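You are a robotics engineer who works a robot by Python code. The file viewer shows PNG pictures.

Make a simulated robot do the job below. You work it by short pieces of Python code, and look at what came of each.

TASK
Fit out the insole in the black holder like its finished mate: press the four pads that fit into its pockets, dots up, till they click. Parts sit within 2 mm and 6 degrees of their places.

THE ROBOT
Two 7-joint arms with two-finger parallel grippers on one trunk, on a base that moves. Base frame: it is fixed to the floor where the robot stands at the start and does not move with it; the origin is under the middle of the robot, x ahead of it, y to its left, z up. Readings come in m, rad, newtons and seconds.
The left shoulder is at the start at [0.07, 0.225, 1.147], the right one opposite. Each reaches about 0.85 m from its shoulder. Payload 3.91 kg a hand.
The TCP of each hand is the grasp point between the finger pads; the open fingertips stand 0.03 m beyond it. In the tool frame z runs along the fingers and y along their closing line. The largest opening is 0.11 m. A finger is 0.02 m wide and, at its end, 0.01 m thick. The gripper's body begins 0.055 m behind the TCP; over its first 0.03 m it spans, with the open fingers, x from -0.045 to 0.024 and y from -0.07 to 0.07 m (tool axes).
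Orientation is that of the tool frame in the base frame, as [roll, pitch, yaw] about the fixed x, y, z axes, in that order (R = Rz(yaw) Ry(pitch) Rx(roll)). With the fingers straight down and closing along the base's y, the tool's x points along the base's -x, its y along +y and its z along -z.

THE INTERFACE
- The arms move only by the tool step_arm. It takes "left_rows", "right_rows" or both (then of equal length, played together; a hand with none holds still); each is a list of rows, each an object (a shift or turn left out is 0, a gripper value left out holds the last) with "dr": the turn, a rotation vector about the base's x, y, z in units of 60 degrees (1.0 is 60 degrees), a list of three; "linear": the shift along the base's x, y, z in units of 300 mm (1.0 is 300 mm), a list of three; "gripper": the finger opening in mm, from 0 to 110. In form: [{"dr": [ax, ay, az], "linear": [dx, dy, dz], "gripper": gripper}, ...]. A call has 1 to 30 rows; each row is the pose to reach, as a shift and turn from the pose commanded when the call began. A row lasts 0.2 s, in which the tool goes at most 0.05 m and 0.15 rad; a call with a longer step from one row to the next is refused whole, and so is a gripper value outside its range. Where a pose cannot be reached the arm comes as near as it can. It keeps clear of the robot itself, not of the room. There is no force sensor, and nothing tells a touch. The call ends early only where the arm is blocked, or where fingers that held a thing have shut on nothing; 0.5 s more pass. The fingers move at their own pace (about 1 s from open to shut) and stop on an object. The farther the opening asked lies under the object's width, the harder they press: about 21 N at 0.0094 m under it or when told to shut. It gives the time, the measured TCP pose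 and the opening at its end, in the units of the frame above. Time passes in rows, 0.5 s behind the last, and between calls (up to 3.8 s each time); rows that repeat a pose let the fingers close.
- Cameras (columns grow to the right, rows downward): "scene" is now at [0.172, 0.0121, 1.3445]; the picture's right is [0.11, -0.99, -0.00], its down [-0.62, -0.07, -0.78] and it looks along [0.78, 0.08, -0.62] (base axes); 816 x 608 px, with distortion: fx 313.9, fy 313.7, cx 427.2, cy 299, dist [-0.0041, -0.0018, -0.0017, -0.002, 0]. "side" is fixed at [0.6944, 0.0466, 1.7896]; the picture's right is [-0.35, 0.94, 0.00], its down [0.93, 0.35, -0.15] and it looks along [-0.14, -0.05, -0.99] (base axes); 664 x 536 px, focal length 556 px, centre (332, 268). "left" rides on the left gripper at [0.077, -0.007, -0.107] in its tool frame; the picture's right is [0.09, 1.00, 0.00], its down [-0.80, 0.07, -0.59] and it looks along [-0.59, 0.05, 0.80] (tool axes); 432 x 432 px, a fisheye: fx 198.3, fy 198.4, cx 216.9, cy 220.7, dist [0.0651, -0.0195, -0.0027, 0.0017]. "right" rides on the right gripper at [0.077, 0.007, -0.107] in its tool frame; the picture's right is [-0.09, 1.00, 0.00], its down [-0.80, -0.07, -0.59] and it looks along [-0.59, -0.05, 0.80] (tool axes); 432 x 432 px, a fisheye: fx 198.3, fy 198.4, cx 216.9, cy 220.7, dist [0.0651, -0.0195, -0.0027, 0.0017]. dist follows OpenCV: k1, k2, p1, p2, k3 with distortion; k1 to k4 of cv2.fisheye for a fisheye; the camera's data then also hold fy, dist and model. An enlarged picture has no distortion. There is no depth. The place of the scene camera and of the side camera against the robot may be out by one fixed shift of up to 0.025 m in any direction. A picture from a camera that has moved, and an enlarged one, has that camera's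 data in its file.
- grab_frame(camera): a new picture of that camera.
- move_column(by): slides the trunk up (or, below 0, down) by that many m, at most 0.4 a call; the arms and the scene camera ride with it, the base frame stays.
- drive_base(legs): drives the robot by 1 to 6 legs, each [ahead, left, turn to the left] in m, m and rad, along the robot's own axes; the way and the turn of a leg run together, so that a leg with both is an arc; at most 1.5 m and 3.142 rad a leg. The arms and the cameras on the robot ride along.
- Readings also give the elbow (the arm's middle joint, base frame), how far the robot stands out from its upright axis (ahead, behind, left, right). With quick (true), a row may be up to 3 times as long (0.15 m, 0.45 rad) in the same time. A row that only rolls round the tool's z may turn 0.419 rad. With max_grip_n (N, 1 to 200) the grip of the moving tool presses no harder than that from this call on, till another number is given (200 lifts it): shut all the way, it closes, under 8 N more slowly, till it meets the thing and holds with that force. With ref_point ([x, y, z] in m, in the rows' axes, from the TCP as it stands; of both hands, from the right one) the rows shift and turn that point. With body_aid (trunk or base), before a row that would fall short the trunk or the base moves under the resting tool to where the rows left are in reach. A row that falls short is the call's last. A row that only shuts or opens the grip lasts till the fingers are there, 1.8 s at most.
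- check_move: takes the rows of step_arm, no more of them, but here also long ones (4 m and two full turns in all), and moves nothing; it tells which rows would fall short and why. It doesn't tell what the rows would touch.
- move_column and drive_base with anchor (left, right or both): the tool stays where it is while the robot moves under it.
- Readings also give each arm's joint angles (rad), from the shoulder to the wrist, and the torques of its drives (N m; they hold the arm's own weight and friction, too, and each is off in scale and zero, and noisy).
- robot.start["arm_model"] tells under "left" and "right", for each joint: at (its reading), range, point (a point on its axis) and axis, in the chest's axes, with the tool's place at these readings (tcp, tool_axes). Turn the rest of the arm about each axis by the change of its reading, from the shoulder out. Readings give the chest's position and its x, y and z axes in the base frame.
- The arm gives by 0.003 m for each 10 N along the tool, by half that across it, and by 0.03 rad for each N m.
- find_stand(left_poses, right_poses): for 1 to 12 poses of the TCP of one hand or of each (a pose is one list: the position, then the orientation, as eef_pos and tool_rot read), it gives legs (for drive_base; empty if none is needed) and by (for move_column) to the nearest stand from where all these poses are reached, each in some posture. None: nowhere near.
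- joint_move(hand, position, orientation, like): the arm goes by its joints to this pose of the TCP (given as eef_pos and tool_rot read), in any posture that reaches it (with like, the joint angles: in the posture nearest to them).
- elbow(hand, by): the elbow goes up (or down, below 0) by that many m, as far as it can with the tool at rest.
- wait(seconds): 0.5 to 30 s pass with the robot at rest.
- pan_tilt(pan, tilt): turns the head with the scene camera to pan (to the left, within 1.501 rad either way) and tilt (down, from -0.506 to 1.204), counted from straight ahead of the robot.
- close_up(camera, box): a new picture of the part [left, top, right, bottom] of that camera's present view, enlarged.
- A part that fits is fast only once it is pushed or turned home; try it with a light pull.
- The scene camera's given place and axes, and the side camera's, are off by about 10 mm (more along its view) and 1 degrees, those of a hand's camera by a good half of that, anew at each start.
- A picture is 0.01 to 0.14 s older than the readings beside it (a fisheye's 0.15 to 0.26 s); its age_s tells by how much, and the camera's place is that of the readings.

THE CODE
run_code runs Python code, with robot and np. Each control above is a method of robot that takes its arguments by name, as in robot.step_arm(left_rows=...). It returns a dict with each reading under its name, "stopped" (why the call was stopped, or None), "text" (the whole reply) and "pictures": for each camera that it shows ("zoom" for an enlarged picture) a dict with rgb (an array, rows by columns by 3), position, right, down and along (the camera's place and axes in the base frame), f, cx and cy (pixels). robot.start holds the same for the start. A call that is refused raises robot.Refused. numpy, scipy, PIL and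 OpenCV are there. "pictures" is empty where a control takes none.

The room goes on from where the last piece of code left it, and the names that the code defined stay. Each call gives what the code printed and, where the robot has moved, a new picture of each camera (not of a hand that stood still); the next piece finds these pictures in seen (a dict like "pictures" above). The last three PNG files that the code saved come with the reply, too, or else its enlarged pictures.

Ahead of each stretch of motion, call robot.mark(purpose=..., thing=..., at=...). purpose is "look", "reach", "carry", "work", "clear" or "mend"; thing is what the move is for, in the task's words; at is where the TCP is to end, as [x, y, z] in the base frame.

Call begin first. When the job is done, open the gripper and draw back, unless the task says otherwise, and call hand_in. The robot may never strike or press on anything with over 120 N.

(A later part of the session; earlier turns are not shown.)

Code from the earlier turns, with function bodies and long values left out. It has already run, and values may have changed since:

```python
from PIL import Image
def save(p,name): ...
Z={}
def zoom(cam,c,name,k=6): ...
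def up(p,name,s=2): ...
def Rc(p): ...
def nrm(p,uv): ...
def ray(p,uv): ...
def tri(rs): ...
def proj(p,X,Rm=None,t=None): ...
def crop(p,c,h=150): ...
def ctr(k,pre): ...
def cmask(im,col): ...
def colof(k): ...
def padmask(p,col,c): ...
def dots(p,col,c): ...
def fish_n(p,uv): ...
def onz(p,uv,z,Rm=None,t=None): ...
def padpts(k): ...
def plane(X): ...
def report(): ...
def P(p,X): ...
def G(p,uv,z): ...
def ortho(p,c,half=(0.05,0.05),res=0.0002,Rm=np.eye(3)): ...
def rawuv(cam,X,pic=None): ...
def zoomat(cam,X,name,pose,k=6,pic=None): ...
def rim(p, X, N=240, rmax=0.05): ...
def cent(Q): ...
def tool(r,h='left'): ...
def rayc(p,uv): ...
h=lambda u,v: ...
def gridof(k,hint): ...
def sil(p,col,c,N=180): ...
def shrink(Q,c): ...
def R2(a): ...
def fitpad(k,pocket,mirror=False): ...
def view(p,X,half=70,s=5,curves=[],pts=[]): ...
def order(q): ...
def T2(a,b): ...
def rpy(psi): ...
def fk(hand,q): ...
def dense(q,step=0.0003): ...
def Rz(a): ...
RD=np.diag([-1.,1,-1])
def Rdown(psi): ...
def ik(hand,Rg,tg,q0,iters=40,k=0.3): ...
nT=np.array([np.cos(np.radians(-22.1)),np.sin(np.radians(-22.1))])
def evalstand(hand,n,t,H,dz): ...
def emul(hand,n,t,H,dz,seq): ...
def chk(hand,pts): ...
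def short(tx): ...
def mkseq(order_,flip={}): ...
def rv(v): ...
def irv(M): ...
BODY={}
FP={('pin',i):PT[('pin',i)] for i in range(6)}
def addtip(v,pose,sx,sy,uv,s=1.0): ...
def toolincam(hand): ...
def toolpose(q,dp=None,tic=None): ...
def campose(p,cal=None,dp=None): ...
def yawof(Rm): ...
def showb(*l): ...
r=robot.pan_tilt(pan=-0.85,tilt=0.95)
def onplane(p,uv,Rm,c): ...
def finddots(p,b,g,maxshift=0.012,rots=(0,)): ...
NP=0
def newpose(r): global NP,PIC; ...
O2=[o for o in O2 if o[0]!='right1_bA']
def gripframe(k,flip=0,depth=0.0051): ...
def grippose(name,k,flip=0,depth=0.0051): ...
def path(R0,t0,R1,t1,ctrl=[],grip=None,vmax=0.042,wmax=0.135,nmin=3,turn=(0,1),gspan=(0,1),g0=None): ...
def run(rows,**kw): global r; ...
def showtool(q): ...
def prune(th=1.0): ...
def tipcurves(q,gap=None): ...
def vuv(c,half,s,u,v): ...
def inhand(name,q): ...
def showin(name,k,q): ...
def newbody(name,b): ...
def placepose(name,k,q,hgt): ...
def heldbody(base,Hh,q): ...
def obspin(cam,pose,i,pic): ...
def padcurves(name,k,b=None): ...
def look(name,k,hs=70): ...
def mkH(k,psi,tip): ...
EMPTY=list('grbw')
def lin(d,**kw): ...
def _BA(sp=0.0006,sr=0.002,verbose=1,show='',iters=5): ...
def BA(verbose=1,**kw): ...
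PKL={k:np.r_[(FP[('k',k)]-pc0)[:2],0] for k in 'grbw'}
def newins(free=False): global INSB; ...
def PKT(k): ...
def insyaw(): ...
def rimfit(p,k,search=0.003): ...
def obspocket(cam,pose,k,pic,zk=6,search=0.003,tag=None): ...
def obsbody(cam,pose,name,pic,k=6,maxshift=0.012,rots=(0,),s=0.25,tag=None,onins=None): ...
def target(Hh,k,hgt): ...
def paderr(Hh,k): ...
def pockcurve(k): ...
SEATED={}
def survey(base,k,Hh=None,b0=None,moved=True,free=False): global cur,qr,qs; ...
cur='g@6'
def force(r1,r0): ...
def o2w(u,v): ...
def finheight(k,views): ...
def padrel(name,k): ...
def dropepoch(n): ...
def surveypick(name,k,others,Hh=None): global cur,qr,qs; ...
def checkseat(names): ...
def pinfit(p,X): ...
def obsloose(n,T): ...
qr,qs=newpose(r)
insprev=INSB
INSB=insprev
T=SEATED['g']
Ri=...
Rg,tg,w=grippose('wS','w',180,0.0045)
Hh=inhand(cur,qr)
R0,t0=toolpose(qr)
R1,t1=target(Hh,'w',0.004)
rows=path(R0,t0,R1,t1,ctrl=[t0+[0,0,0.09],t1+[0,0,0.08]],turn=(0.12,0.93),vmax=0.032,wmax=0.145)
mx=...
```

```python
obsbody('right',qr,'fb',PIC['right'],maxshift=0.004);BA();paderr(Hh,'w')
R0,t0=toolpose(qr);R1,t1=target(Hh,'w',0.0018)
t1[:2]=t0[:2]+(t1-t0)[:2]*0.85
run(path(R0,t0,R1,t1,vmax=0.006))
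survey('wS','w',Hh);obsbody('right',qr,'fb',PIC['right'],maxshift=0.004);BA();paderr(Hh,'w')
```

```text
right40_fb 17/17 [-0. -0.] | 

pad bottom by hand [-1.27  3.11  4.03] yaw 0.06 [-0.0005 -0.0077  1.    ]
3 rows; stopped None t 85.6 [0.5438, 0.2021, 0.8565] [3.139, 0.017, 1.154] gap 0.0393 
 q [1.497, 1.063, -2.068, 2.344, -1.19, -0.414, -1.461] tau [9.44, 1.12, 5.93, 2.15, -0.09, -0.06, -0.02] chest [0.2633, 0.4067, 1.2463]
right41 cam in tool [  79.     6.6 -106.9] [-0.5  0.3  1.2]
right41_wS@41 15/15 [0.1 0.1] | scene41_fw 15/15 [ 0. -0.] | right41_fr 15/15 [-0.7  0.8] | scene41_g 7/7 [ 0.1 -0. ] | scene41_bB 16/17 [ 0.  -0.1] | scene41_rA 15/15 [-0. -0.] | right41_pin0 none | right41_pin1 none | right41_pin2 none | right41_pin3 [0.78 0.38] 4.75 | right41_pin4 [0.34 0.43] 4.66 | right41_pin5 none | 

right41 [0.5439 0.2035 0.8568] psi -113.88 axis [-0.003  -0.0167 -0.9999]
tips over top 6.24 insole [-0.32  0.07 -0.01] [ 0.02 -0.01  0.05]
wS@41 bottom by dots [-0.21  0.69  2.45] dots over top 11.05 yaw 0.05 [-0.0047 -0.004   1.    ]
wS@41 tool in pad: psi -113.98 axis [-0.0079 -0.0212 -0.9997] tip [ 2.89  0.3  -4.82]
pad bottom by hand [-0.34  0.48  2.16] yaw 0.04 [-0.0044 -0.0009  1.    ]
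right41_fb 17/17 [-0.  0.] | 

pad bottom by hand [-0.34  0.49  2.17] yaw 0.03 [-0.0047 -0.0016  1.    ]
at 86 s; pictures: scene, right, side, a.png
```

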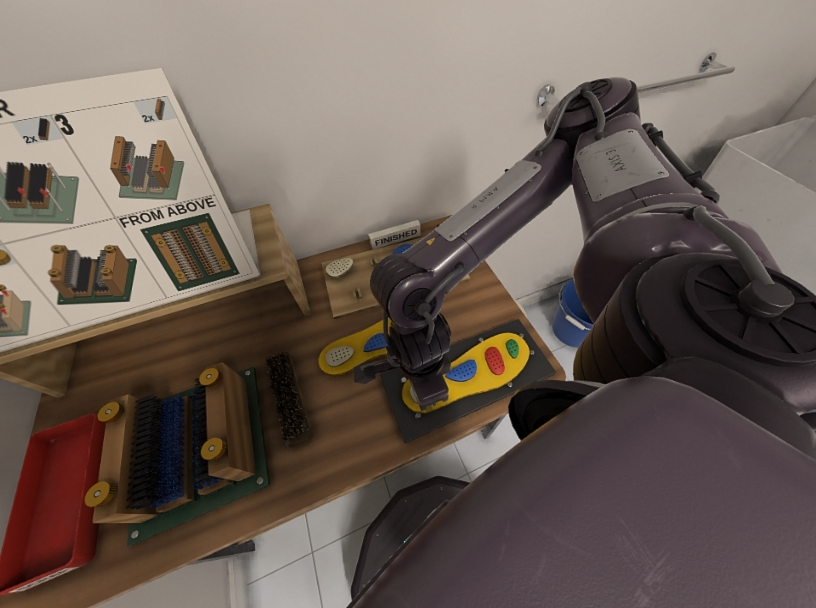

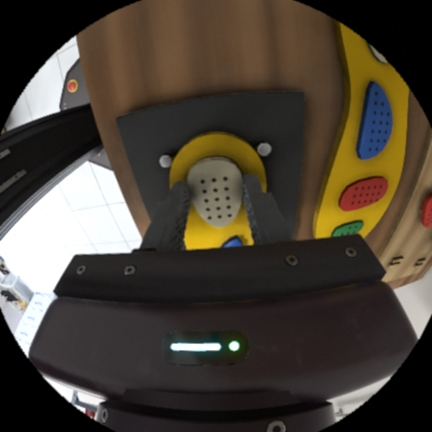

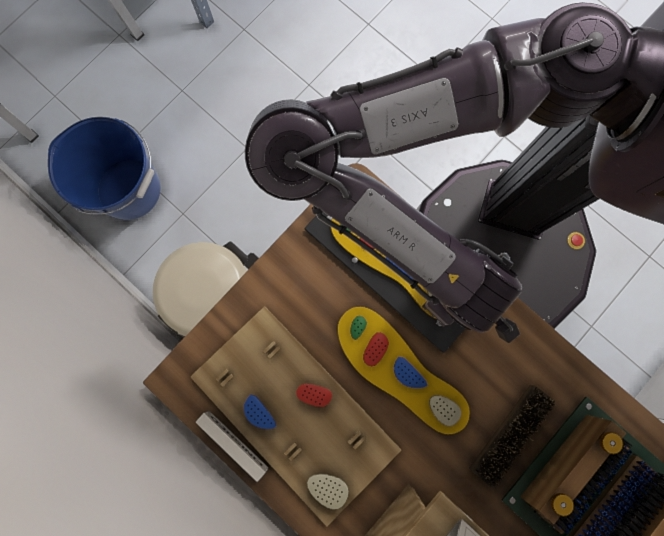

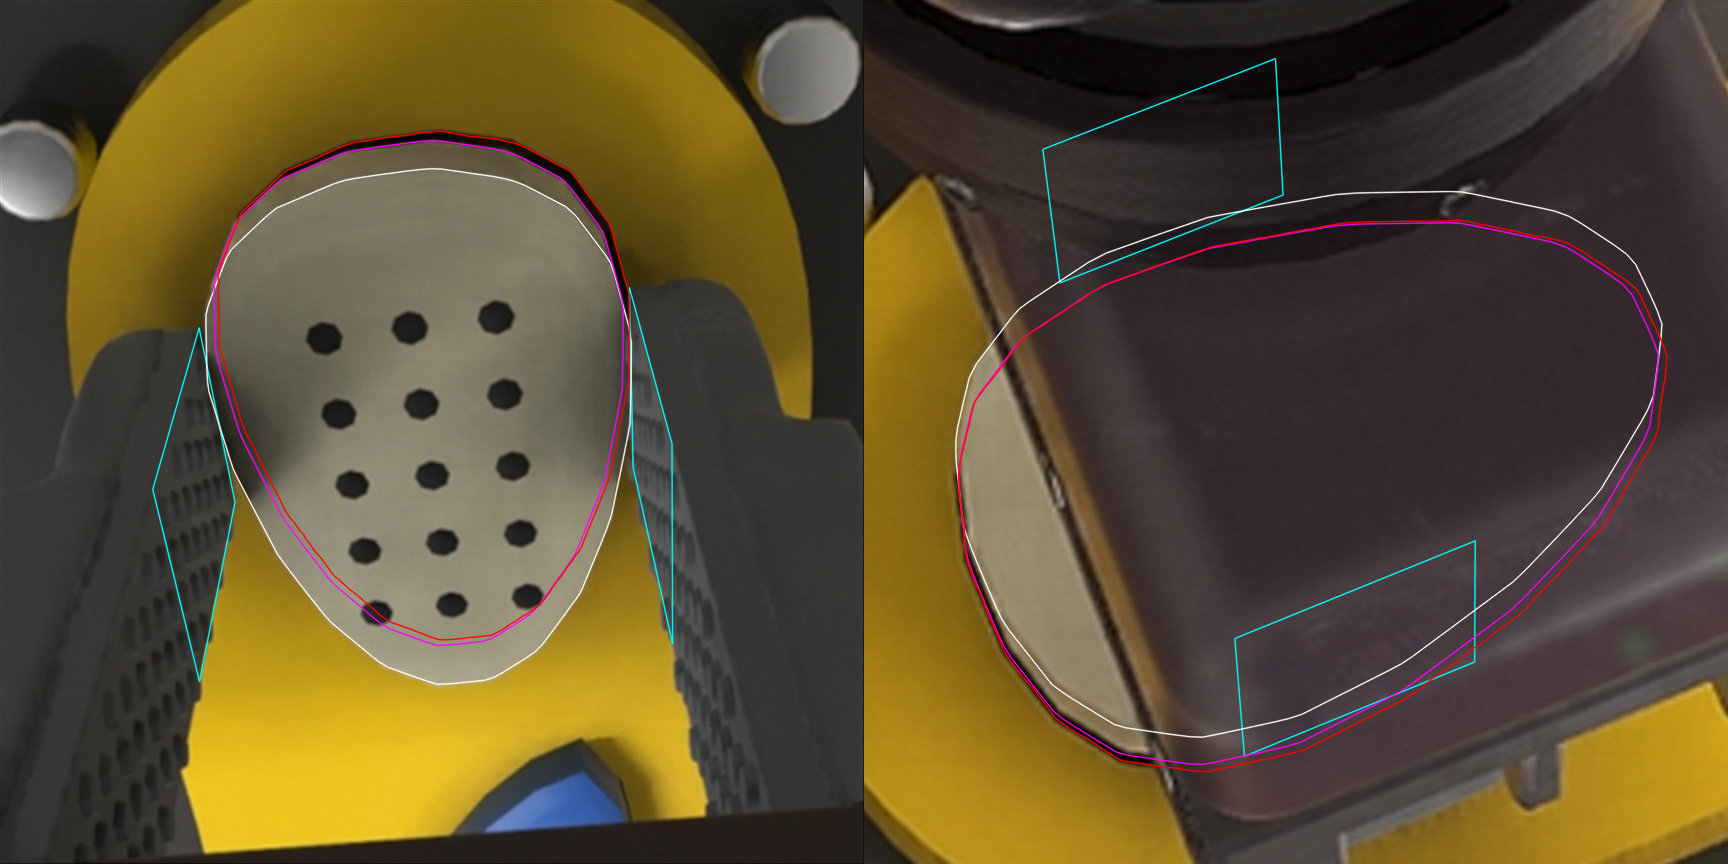

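```python
free0=r
d=np.array([0.0003,-0.0005,-0.0047])
run([lin(d*[1,1,0.25]),lin(d*[1,1,0.6]),lin(d)]);print(force(r,free0))
survey('wS','w',Hh)
```

```text
3 rows; stopped None t 86.7 [0.5467, 0.2024, 0.8509] [3.141, 0.024, 1.155] gap 0.0393 
 q [1.487, 1.049, -2.07, 2.323, -1.185, -0.414, -1.464] tau [10.08, 1.67, 5.66, 2.57, -0.15, -0.24, 0.01] chest [0.2634, 0.4065, 1.2463]
[ 0.1192 -0.46    1.2265]
right42 cam in tool [  76.6    7.3 -108.3] [-0.8  0.8  2.8]
right42_wS@42 15/15 [-0.  -0.1] | scene42_fw 15/15 [ 0.2 -0.2] | right42_fr 15/15 [ 0.7 -0.3] | scene42_g 7/7 [ 0.1 -0.4] | scene42_bB 16/17 [ 0.8 -0.7] | scene42_rA 15/15 [ 0.3 -0.6] | right42_pin0 none | right42_pin1 none | right42_pin2 none | right42_pin3 [ 0.66 -0.61] 4.79 | right42_pin4 [ 0.85 -0.71] 4.65 | right42_pin5 none | 

right42 [0.546  0.2022 0.8514] psi -113.93 axis [-0.0039 -0.02   -0.9998]
tips over top 0.93 insole [ 0.21 -0.43 -0.02] [ 0.02 -0.   -0.38]
wS@42 bottom by dots [ 0.36 -0.09 -2.58] dots over top 6.02 yaw 0.34 [0.0048 0.0252 0.9997]
wS@42 tool in pad: psi -113.89 axis [ 0.001   0.0048 -1.    ] tip [ 2.92  0.27 -5.01]
pad bottom by hand [ 0.31 -0.19 -3.15] yaw 0.42 [-0.0034  0.0024  1.    ]
at 87 s; pictures: scene, right, side, a.png
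```

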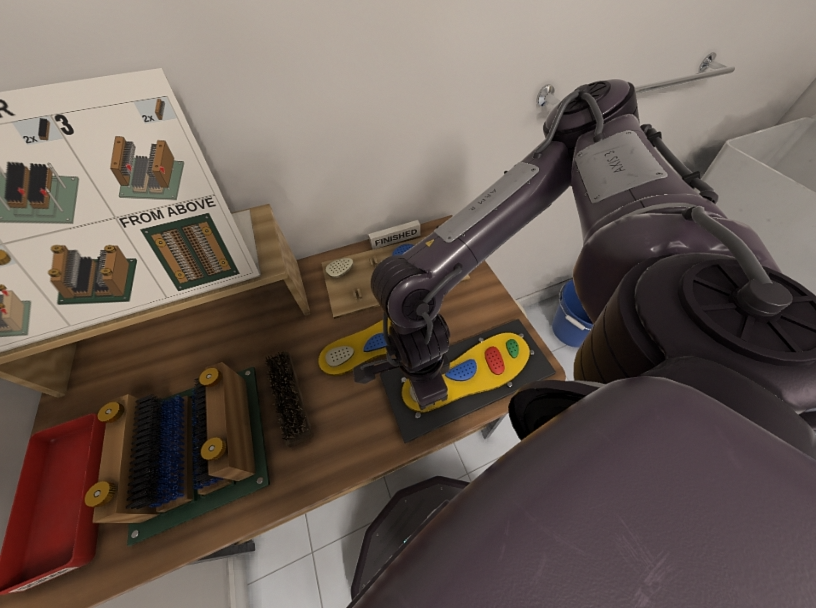

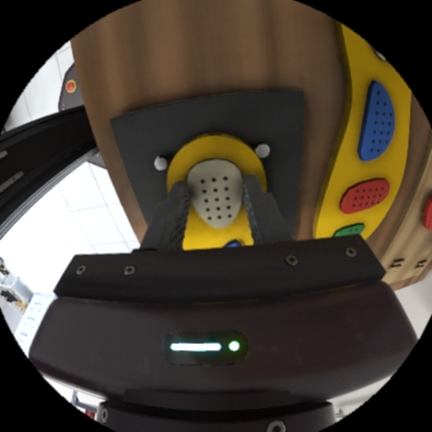

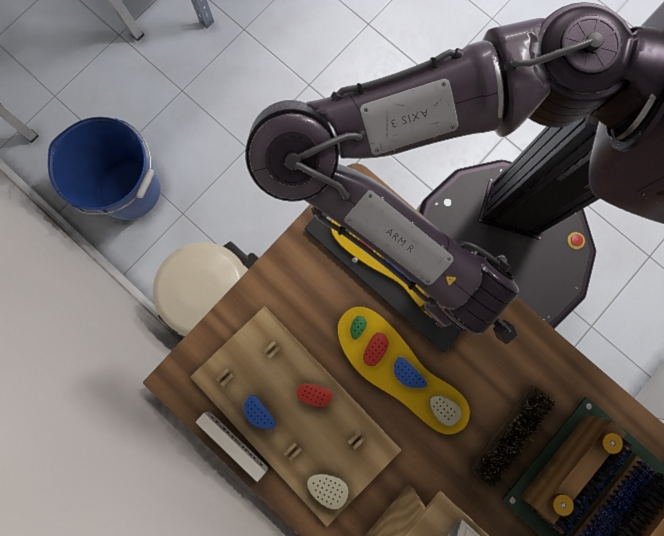

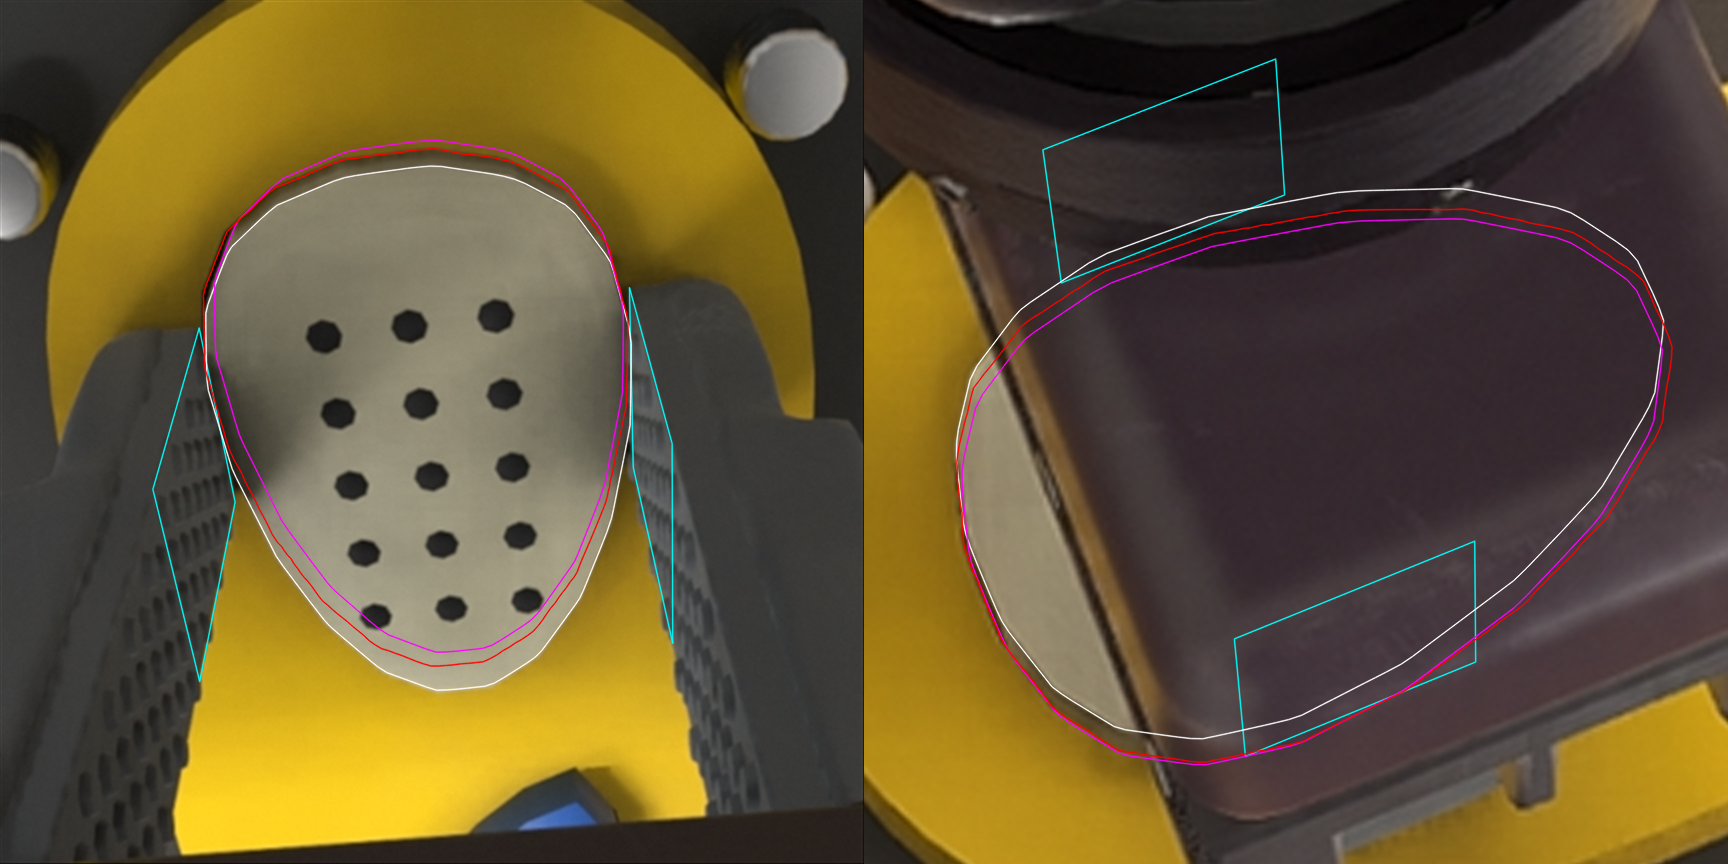

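```python
R0,t0=toolpose(qr);tp=PKT('w')+[0,0,0.03+0.0057];R1=Rdown(yawof(R0@RD));w_=irv(R1@R0.T)*3/np.pi
robot.mark(purpose='work',thing='white pad',at=[float(v) for v in tp])
d=tp+[0,0,0.0065]-t0;W=lambda a:[float(v) for v in w_*a]
run([lin([0,0,0],gripper=46),lin(d*[0.2,0.2,0.5],dr=W(.3)),lin(d,dr=W(1)),lin(d,dr=W(1),gripper=0)],max_grip_n=200);free0=r
survey('wS','w');print((toolpose(qr)[1]-PKT('w'))*1000)
hz=toolpose(qr)[1][2]-PKT('w')[2]-0.0357
assert 0.003<hz<0.009
run([lin([0,0,-z]) for z in np.linspace(0,hz+0.0095,6)[1:]]);print(force(r,free0))
survey('wS','w',b0=np.r_[PKT('w')+[0,0,0.0052],BODY[INSB][3:]])
```

```text
4 rows; stopped None t 89.4 [0.5424, 0.1983, 0.8619] [3.137, 0.002, 1.152] gap 0.0 
 q [1.508, 1.11, -2.061, 2.367, -1.19, -0.41, -1.489] tau [9.42, 1.02, 6.12, 2.23, -0.04, 0.04, 0.04] chest [0.2632, 0.4066, 1.2463]
right43 cam in tool [  77.4    6.8 -107.6] [-0.9 -1.1  0.3]
scene43_fw 15/15 [-0.  -0.1] | right43_fg 6/7 [-1.1 -0.9] | right43_fr 15/15 [-1.2 -0.8] | scene43_g 7/7 [0.9 0.1] | scene43_bB 17/17 [-0.5  0.5] | scene43_rA 15/15 [0.1 0.3] | right43_pin0 none | right43_pin1 none | right43_pin2 none | right43_pin3 [-1.49 -0.08] 4.76 | right43_pin4 [-1.58 -0.14] 4.8 | right43_pin5 none | 

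right43 [0.5438 0.1981 0.862 ] psi -113.99 axis [ 0.0046 -0.0033 -1.    ]
tips over top 11.49 insole [ 0.06  0.04 -0.01] [ 0.01 -0.02  0.25]
wS@43 bottom by dots [ 1.71 -0.99 -2.59] dots over top 6.00 yaw -0.29 [0.0054 0.025  0.9997]
wS@43 tool in pad: psi -113.96 axis [ 0.0096  0.0215 -0.9997] tip [-1.34  0.5   5.45]
[ 0.6404 -1.553  41.4851]
5 rows; stopped None t 90.6 [0.5444, 0.1978, 0.8559] [3.134, 0.004, 1.151] gap 0.0 
 q [1.489, 1.105, -2.065, 2.346, -1.171, -0.422, -1.508] tau [4.21, -0.73, 2.32, -0.83, 1.06, 0.08, -0.14] chest [0.2619, 0.4074, 1.247]
[  1.5413   3.8567 -28.6819]
right44 cam in tool [  76.9    6.2 -107. ] [ 1.5  1.  -0.6]
scene44_fw 15/15 [-0.1 -0. ] | right44_fg 5/7 [-0.9  0.9] | right44_fr 15/15 [-1.   0.6] | scene44_g 7/7 [-0.2 -0. ] | scene44_bB 17/17 [-0.2 -0. ] | scene44_rA 15/15 [-0.3  0.1] | right44_pin0 none | right44_pin1 none | right44_pin2 none | right44_pin3 [0.31 0.15] 4.72 | right44_pin4 [-0.27  0.41] 4.77 | right44_pin5 none | 

right44 [0.5437 0.1977 0.8563] psi -114.02 axis [ 0.0052 -0.0045 -1.    ]
tips over top 5.79 insole [-0.04  0.04 -0.  ] [-0.01 -0.02  0.24]
wS@44 bottom by dots [ 0.09 -0.   -3.35] dots over top 5.25 yaw 0.01 [ 0.     -0.0004  1.    ]
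wS@44 tool in pad: psi -114.27 axis [ 0.0049 -0.0047 -1.    ] tip [-1.69 -1.45  0.54]
at 91 s; pictures: scene, right, side, a.png
```

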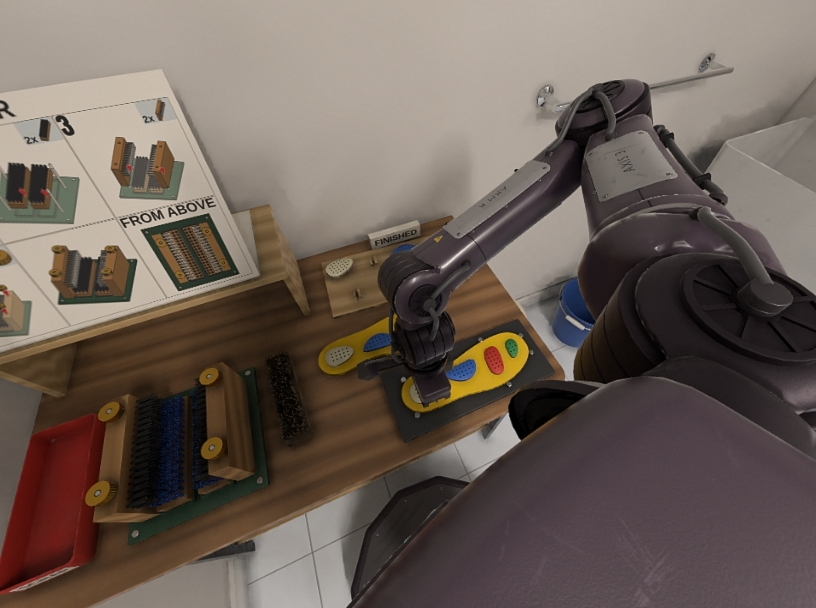

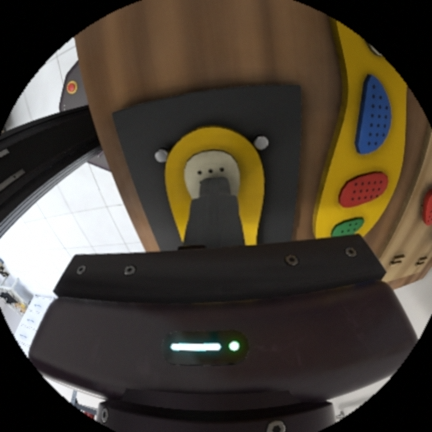

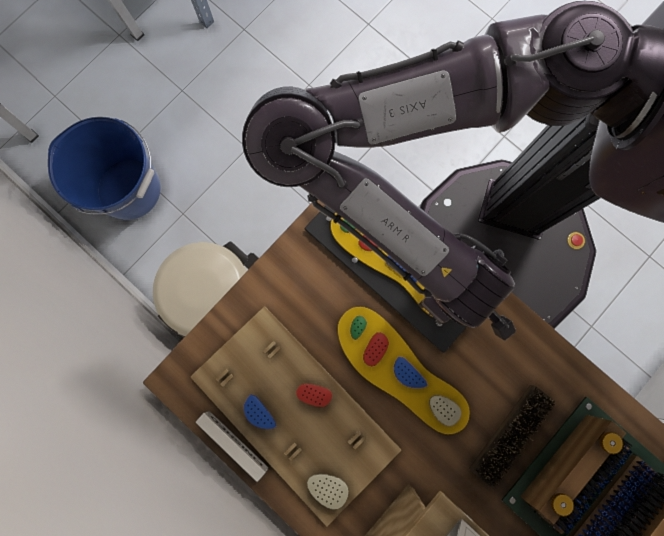

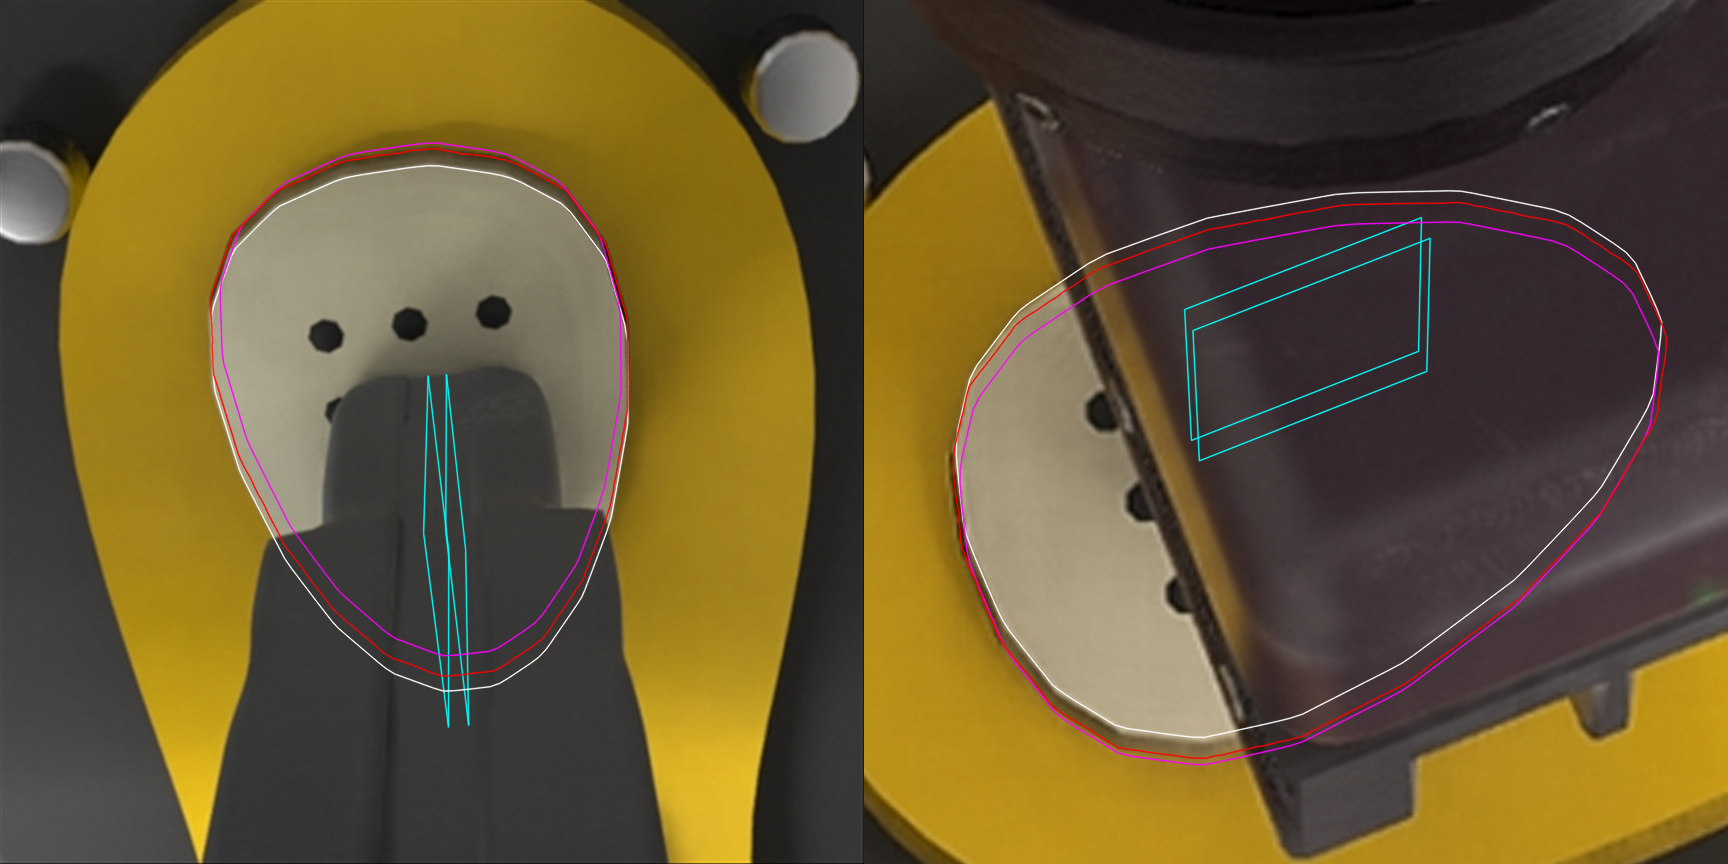

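```python
for n in ('wS@43','wS@44'): BODY.pop(n,None)
R0,t0=toolpose('right43');t0=t0-[0,0,hz+0.0095]
t1=PKT('w')+Rz(66.2)@[0.004,0.0003,0]+[0,0,0.03+0.0027];d=t1-t0;up=np.r_[0,0,0.013];hh=d*[1,1,0]
run([lin(up*0.45),lin(up*0.9),lin(up+hh*0.5,gripper=48),lin(up+hh*0.5,gripper=48),lin(up+hh)]);assert r['right_finger_gap']>0.045
d2=d-up-hh
run([lin(d2*0.5),lin(d2)])
survey('wS','w',b0=np.r_[PKT('w')+[0,0,0.0052],BODY[INSB][3:]])
```

```text
5 rows; stopped None t 91.9 [0.5444, 0.2035, 0.8603] [-3.14, 0.003, 1.151] gap 0.0482 
 q [1.494, 1.086, -2.049, 2.356, -1.192, -0.405, -1.471] tau [10.08, 0.56, 6.19, 2.6, -0.14, -0.08, 0.02] chest [0.264, 0.4058, 1.2459]
2 rows; stopped None t 92.6 [0.5454, 0.2036, 0.8539] [-3.14, 0.003, 1.152] gap 0.0482 
 q [1.478, 1.079, -2.054, 2.337, -1.175, -0.417, -1.487] tau [9.7, 0.97, 6.03, 2.38, -0.07, -0.12, 0.01] chest [0.264, 0.4057, 1.2459]
right45 cam in tool [  77.     7.3 -107.1] [-0.6 -0.4 -0.4]
right45_wS@45 15/15 [1.2 1.5] | scene45_fw 15/15 [0.1 0.1] | right45_fr 15/15 [-1.   1.9] | scene45_g 7/7 [0.3 0.1] | scene45_bB 17/17 [ 0.2 -0. ] | scene45_rA 15/15 [0.2 0.1] | right45_pin0 none | right45_pin1 none | right45_pin2 none | right45_pin3 none | right45_pin4 [0.55 1.18] 4.64 | right45_pin5 none | 

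right45 [0.5453 0.2024 0.8549] psi -114.02 axis [-0.002  -0.0034 -1.    ]
tips over top 4.47 insole [ 0.12  0.09 -0.01] [ 0.01 -0.02  0.26]
wS@45 bottom by dots [-0.02  0.14 -3.49] dots over top 5.11 yaw 0.40 [-0.0008 -0.0009  1.    ]
wS@45 tool in pad: psi -114.67 axis [-0.0032 -0.0044 -1.    ] tip [ 2.96 -0.86 -0.64]
at 93 s; pictures: scene, right, side, a.png
```

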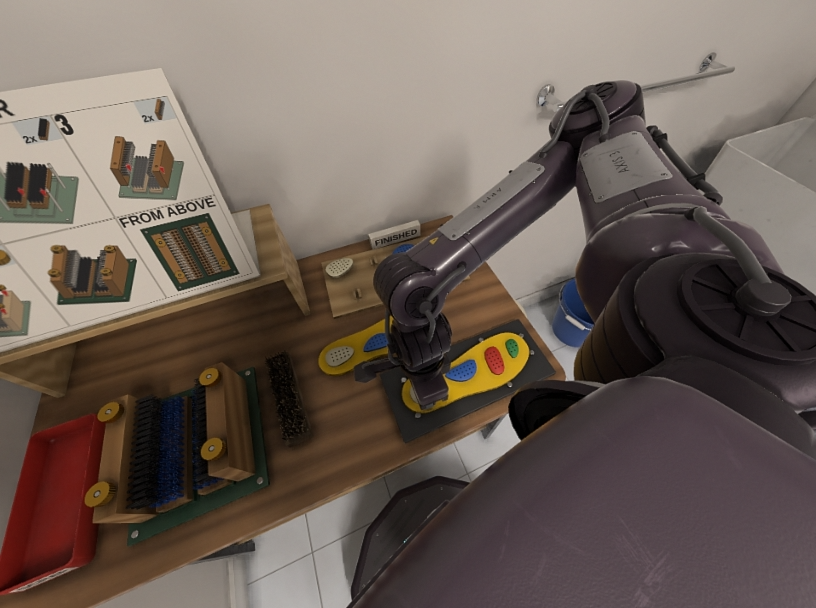

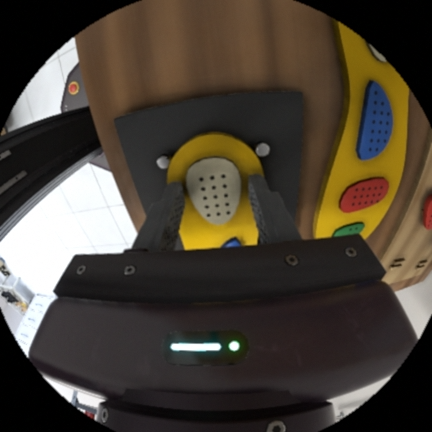

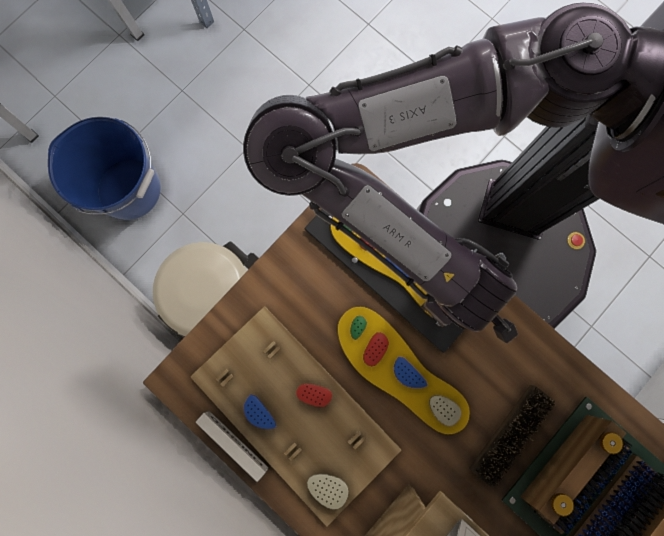

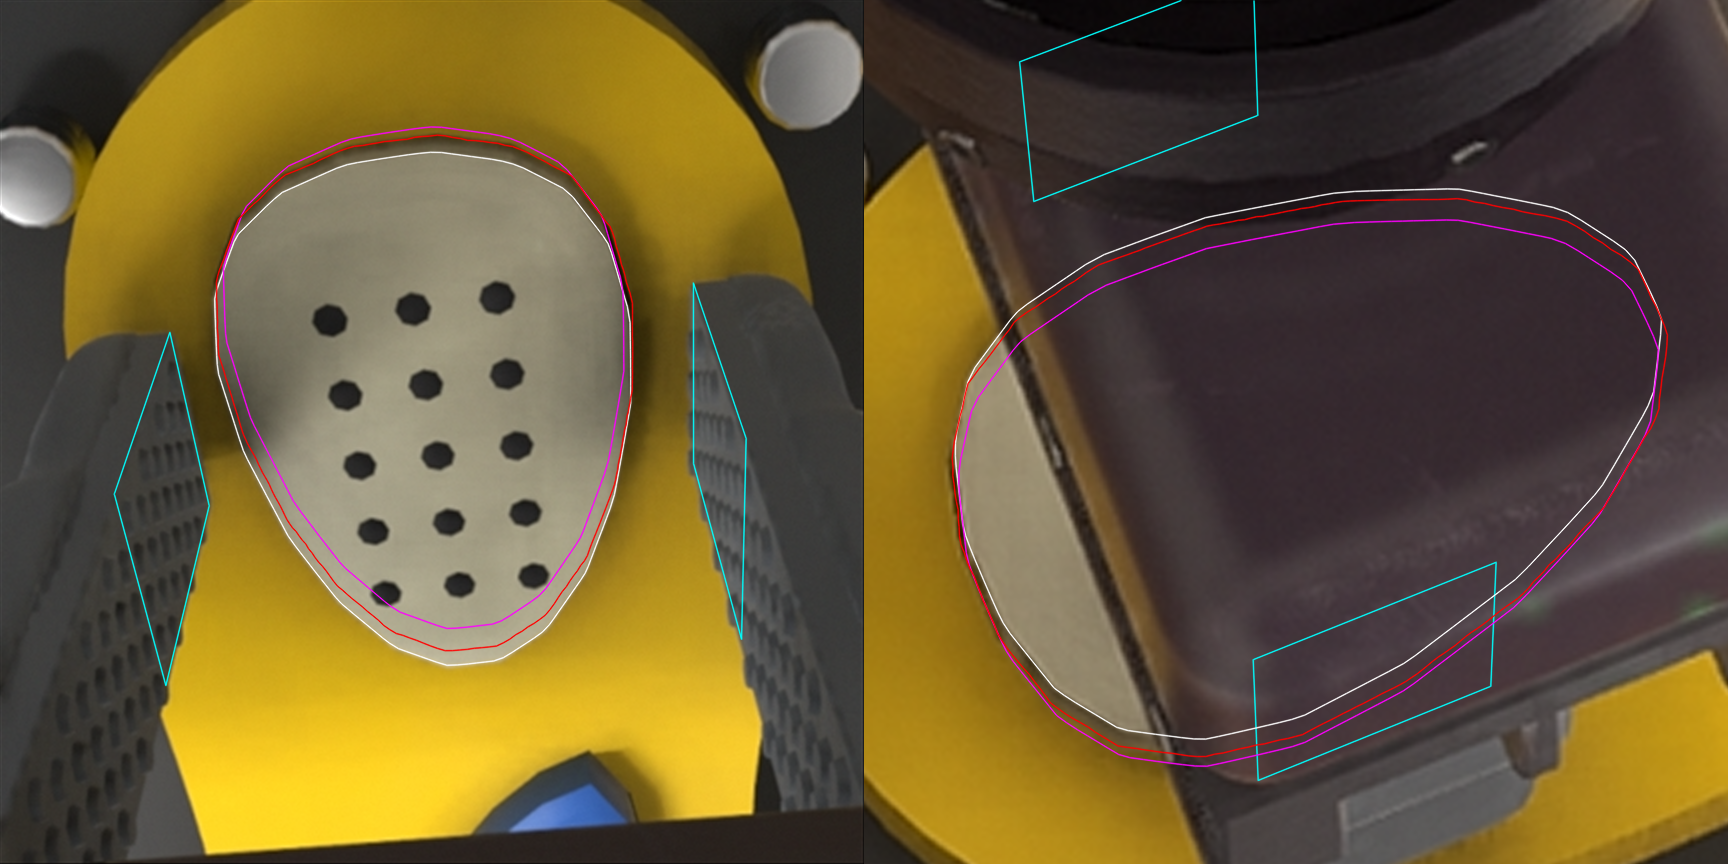

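```python
d=Rz(66)@[0,0.0009,-0.0025];insprev=INSB;wb=BODY[cur].copy()
run([lin(d),lin(d,gripper=0),lin(d+[0,0,0.001]),lin(d+[0,0,0.0024])],max_grip_n=4)
survey('wS','w',b0=wb+[0,0,0.0015,0,0,0],free=True)
print('pad rise',(BODY[cur][:3]-BODY['wS@45'][:3])*1000)
Image.fromarray(np.hstack([ortho(Z['right%d_wS@%d'%(i,i)],BODY['wS@%d'%i][:3],(0.042,0.042),0.00011) for i in (45,46)])).save('a.png')
```

```text
4 rows; stopped None t 94.7 [0.5434, 0.2037, 0.853] [-3.14, 0.001, 1.151] gap 0.04 
 q [1.473, 1.079, -2.054, 2.337, -1.173, -0.419, -1.487] tau [9.9, 0.84, 6.19, 2.61, -0.1, 0.11, 0.02] chest [0.264, 0.4057, 1.2459]
right46 cam in tool [  78.     8.3 -107.5] [ 1.3 -0.5  2.6]
right46_wS@46 15/15 [0.3 0.4] | scene46_fw 15/15 [ 0. -0.] | right46_fr 15/15 [-0.1  0.1] | scene46_g 7/7 [-0.1  0.4] | scene46_bB 16/17 [ 0.2 -0.1] | scene46_rA 15/15 [-0.1  0.3] | right46_pin0 none | right46_pin1 none | right46_pin2 none | right46_pin3 none | right46_pin4 [0.42 0.07] 4.61 | right46_pin5 none | 

right46 [0.5444 0.2037 0.8534] psi -114.08 axis [-0.0034 -0.0005 -1.    ]
tips over top 0.65 insole [0.02 0.66 1.16] [ 0.53 -0.27  0.19]
wS@46 bottom by dots [ 0.03  0.24 -3.46] dots over top 5.14 yaw 0.36 [ 0.0026 -0.002   1.    ]
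wS@46 tool in pad: psi -114.63 axis [-0.0055 -0.0117 -0.9999] tip [ 3.34  0.4  -4.53]
pad rise [0.0632 0.5799 2.3306]
at 95 s; pictures: scene, right, side, a.png
```

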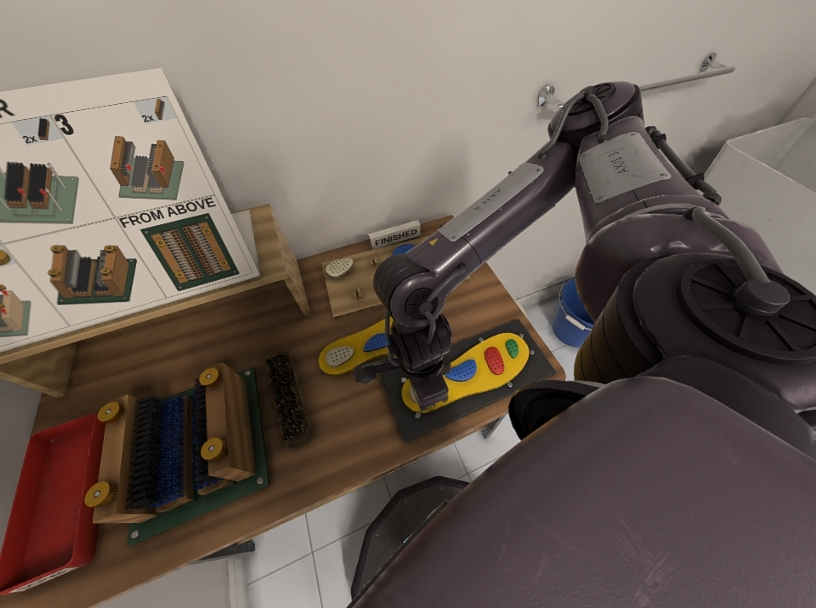

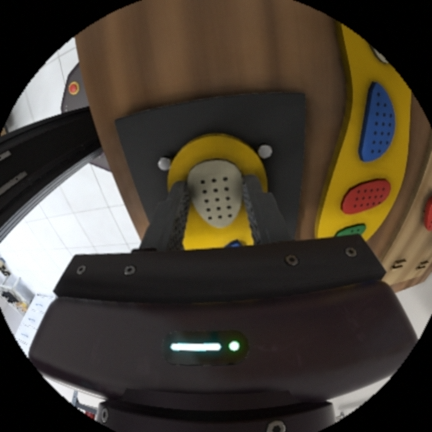

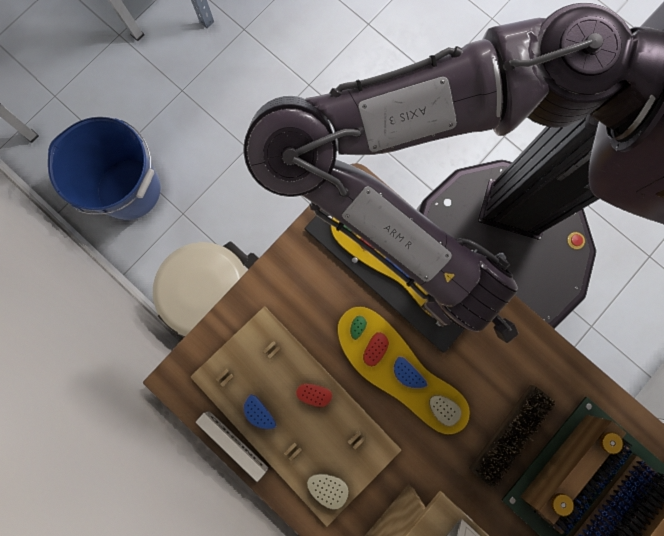

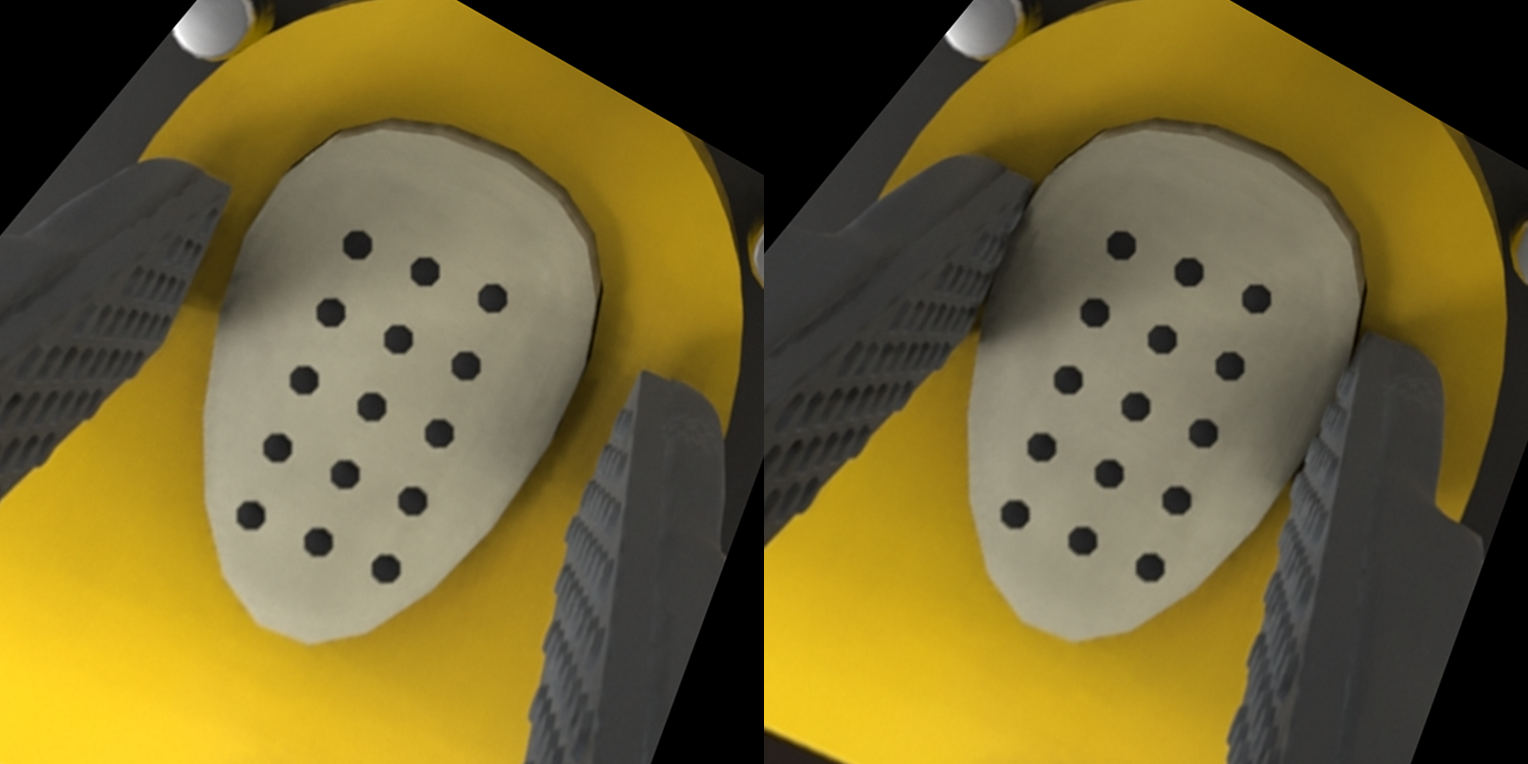

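```python
R0,t0=toolpose(qr)
dropepoch(46);INSB=insprev
SEATED['wS']=(Rz(0.4),PKL['w']+[0,0.0001,0.0052]);EMPTY.remove('w')
t1=np.array([0.655,0.225,1.13])
robot.mark(purpose='clear',thing='white pad',at=[float(v) for v in t1])
run([lin([0,0,-0.0018]),lin([0,0,-0.0018],gripper=48)])
t0=t0-[0,0,0.0016]
run(path(R0,t0,R0,t1,ctrl=[t0+[0,0,0.14]],grip=110,gspan=(0.08,1),vmax=0.04),max_grip_n=200)
qr,qs=newpose(r);newins()
for n,T in SEATED.items():
    nm='%s@s%d'%(n,NP);newbody(nm,np.r_[BODY[INSB][:3]+rv(BODY[INSB][3:])@T[1],BODY[INSB][3:]])
    for cam,q,tag in [('scene',qs,None),('right',qr,None),('side','side0','side%d'%NP)]:
        obsbody(cam,q,nm,PIC[cam],maxshift=0.004,tag=tag)
        O2.extend([(o[0],'body',INSB,o[3]@T[0].T+T[1],o[4],1.0) for o in O2 if o[0]==(tag or q)+'_'+nm and o[2]==nm])
for n in ['fg','fr','fb','fw','rB','bA']:
    for cam,q,tag in [('scene',qs,None),('right',qr,None),('side','side0','side%d'%NP)]: obsbody(cam,q,n,PIC[cam],maxshift=0.004,tag=tag)
BA()
print('insole',np.round((BODY[INSB][:3]-np.mean([FP[('k',k)] for k in 'grbw'],0))*1000,2),np.round(np.degrees(BODY[INSB][3:]),2))
for n in SEATED: padrel('%s@s%d'%(n,NP),n[0])
save(zoom('scene',(430,365),'fin_c',3.2),'a.png');save(zoom('side',(400,262),'fin_s',3.5),'b.png')
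```

```text
2 rows; stopped None t 95.6 [0.5451, 0.204, 0.8512] [-3.138, 0.003, 1.151] gap 0.048 
 q [1.47, 1.075, -2.054, 2.332, -1.169, -0.421, -1.491] tau [10.41, 1.23, 5.77, 2.59, -0.04, 0.01, -0.04] chest [0.2639, 0.4058, 1.2459]
10 rows; stopped None t 98.1 [0.6548, 0.2272, 1.1297] [-3.141, 0.003, 1.151] gap 0.1101 
 q [2.56, 0.806, -2.178, 2.185, -1.346, 0.613, -1.431] tau [10.72, -2.43, 7.23, -5.4, -0.01, -0.1, 0.05] chest [0.2642, 0.4059, 1.2448]
right47 cam in tool [  76.7    5.4 -106.9] [-2.1 -0.6  0.8]
scene47_g@s47 7/7 [-0.   0.7] | right47_g@s47 7/7 [-0.6  0.6] | side47_g@s47 7/7 [-0.   0.9] | scene47_bB@s47 17/17 [0.2 0.6] | right47_bB@s47 17/17 [-0.2  0.6] | side47_bB@s47 17/17 [0.2 0.7] | scene47_rA@s47 15/15 [-0.1  0.8] | right47_rA@s47 15/15 [-0.5  0.9] | side47_rA@s47 15/15 [0.1 0.8] | scene47_wS@s47 15/15 [0.4 0.4] | right47_wS@s47 15/15 [0.1 0.6] | side47_wS@s47 15/15 [0.5 0.6] | scene47_fg 7/7 [ 0.  -0.1] | right47_fg 7/7 [-0.3 -0.3] | side47_fg 7/7 [0. 0.] | scene47_fr 15/15 [ 0.1 -0.2] | right47_fr 15/15 [-0.3 -0.3] | side47_fr 15/15 [0. 0.] | scene47_fb 17/17 [ 0.1 -0.1] | right47_fb 17/17 [-0.2 -0.3] | side47_fb 17/17 [-0.  0.] | scene47_fw 15/15 [ 0.  -0.1] | right47_fw 15/15 [-0.1 -0.4] | side47_fw 8/15 [-0.  0.] | scene47_rB 15/15 [ 0.1 -0.1] | right47_rB 8/15 [-0.3 -0.6] | side47_rB 15/15 [-0.  0.] | scene47_bA 17/17 [-0. -0.] | right47_bA 14/17 [-0.1 -0.8] | side47_bA 17/17 [-0. -0.] | 

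insole [ 0.28  0.83 -0.01] [ 0.  -0.   0.1]
g@s47 bottom by dots [ 0.07 -0.   -3.36] dots over top 5.24 yaw -0.15 [0.0032 0.0033 1.    ]
bB@s47 bottom by dots [ 0.24  0.27 -3.37] dots over top 7.23 yaw 0.17 [ 0.0022 -0.0009  1.    ]
rA@s47 bottom by dots [ 0.   -0.02 -3.57] dots over top 5.03 yaw 0.62 [0.0001 0.0022 1.    ]
wS@s47 bottom by dots [-0.    0.06 -3.45] dots over top 5.15 yaw 0.37 [-0.0008 -0.0001  1.    ]
at 98 s; pictures: scene, right, side, a.png, b.png
```

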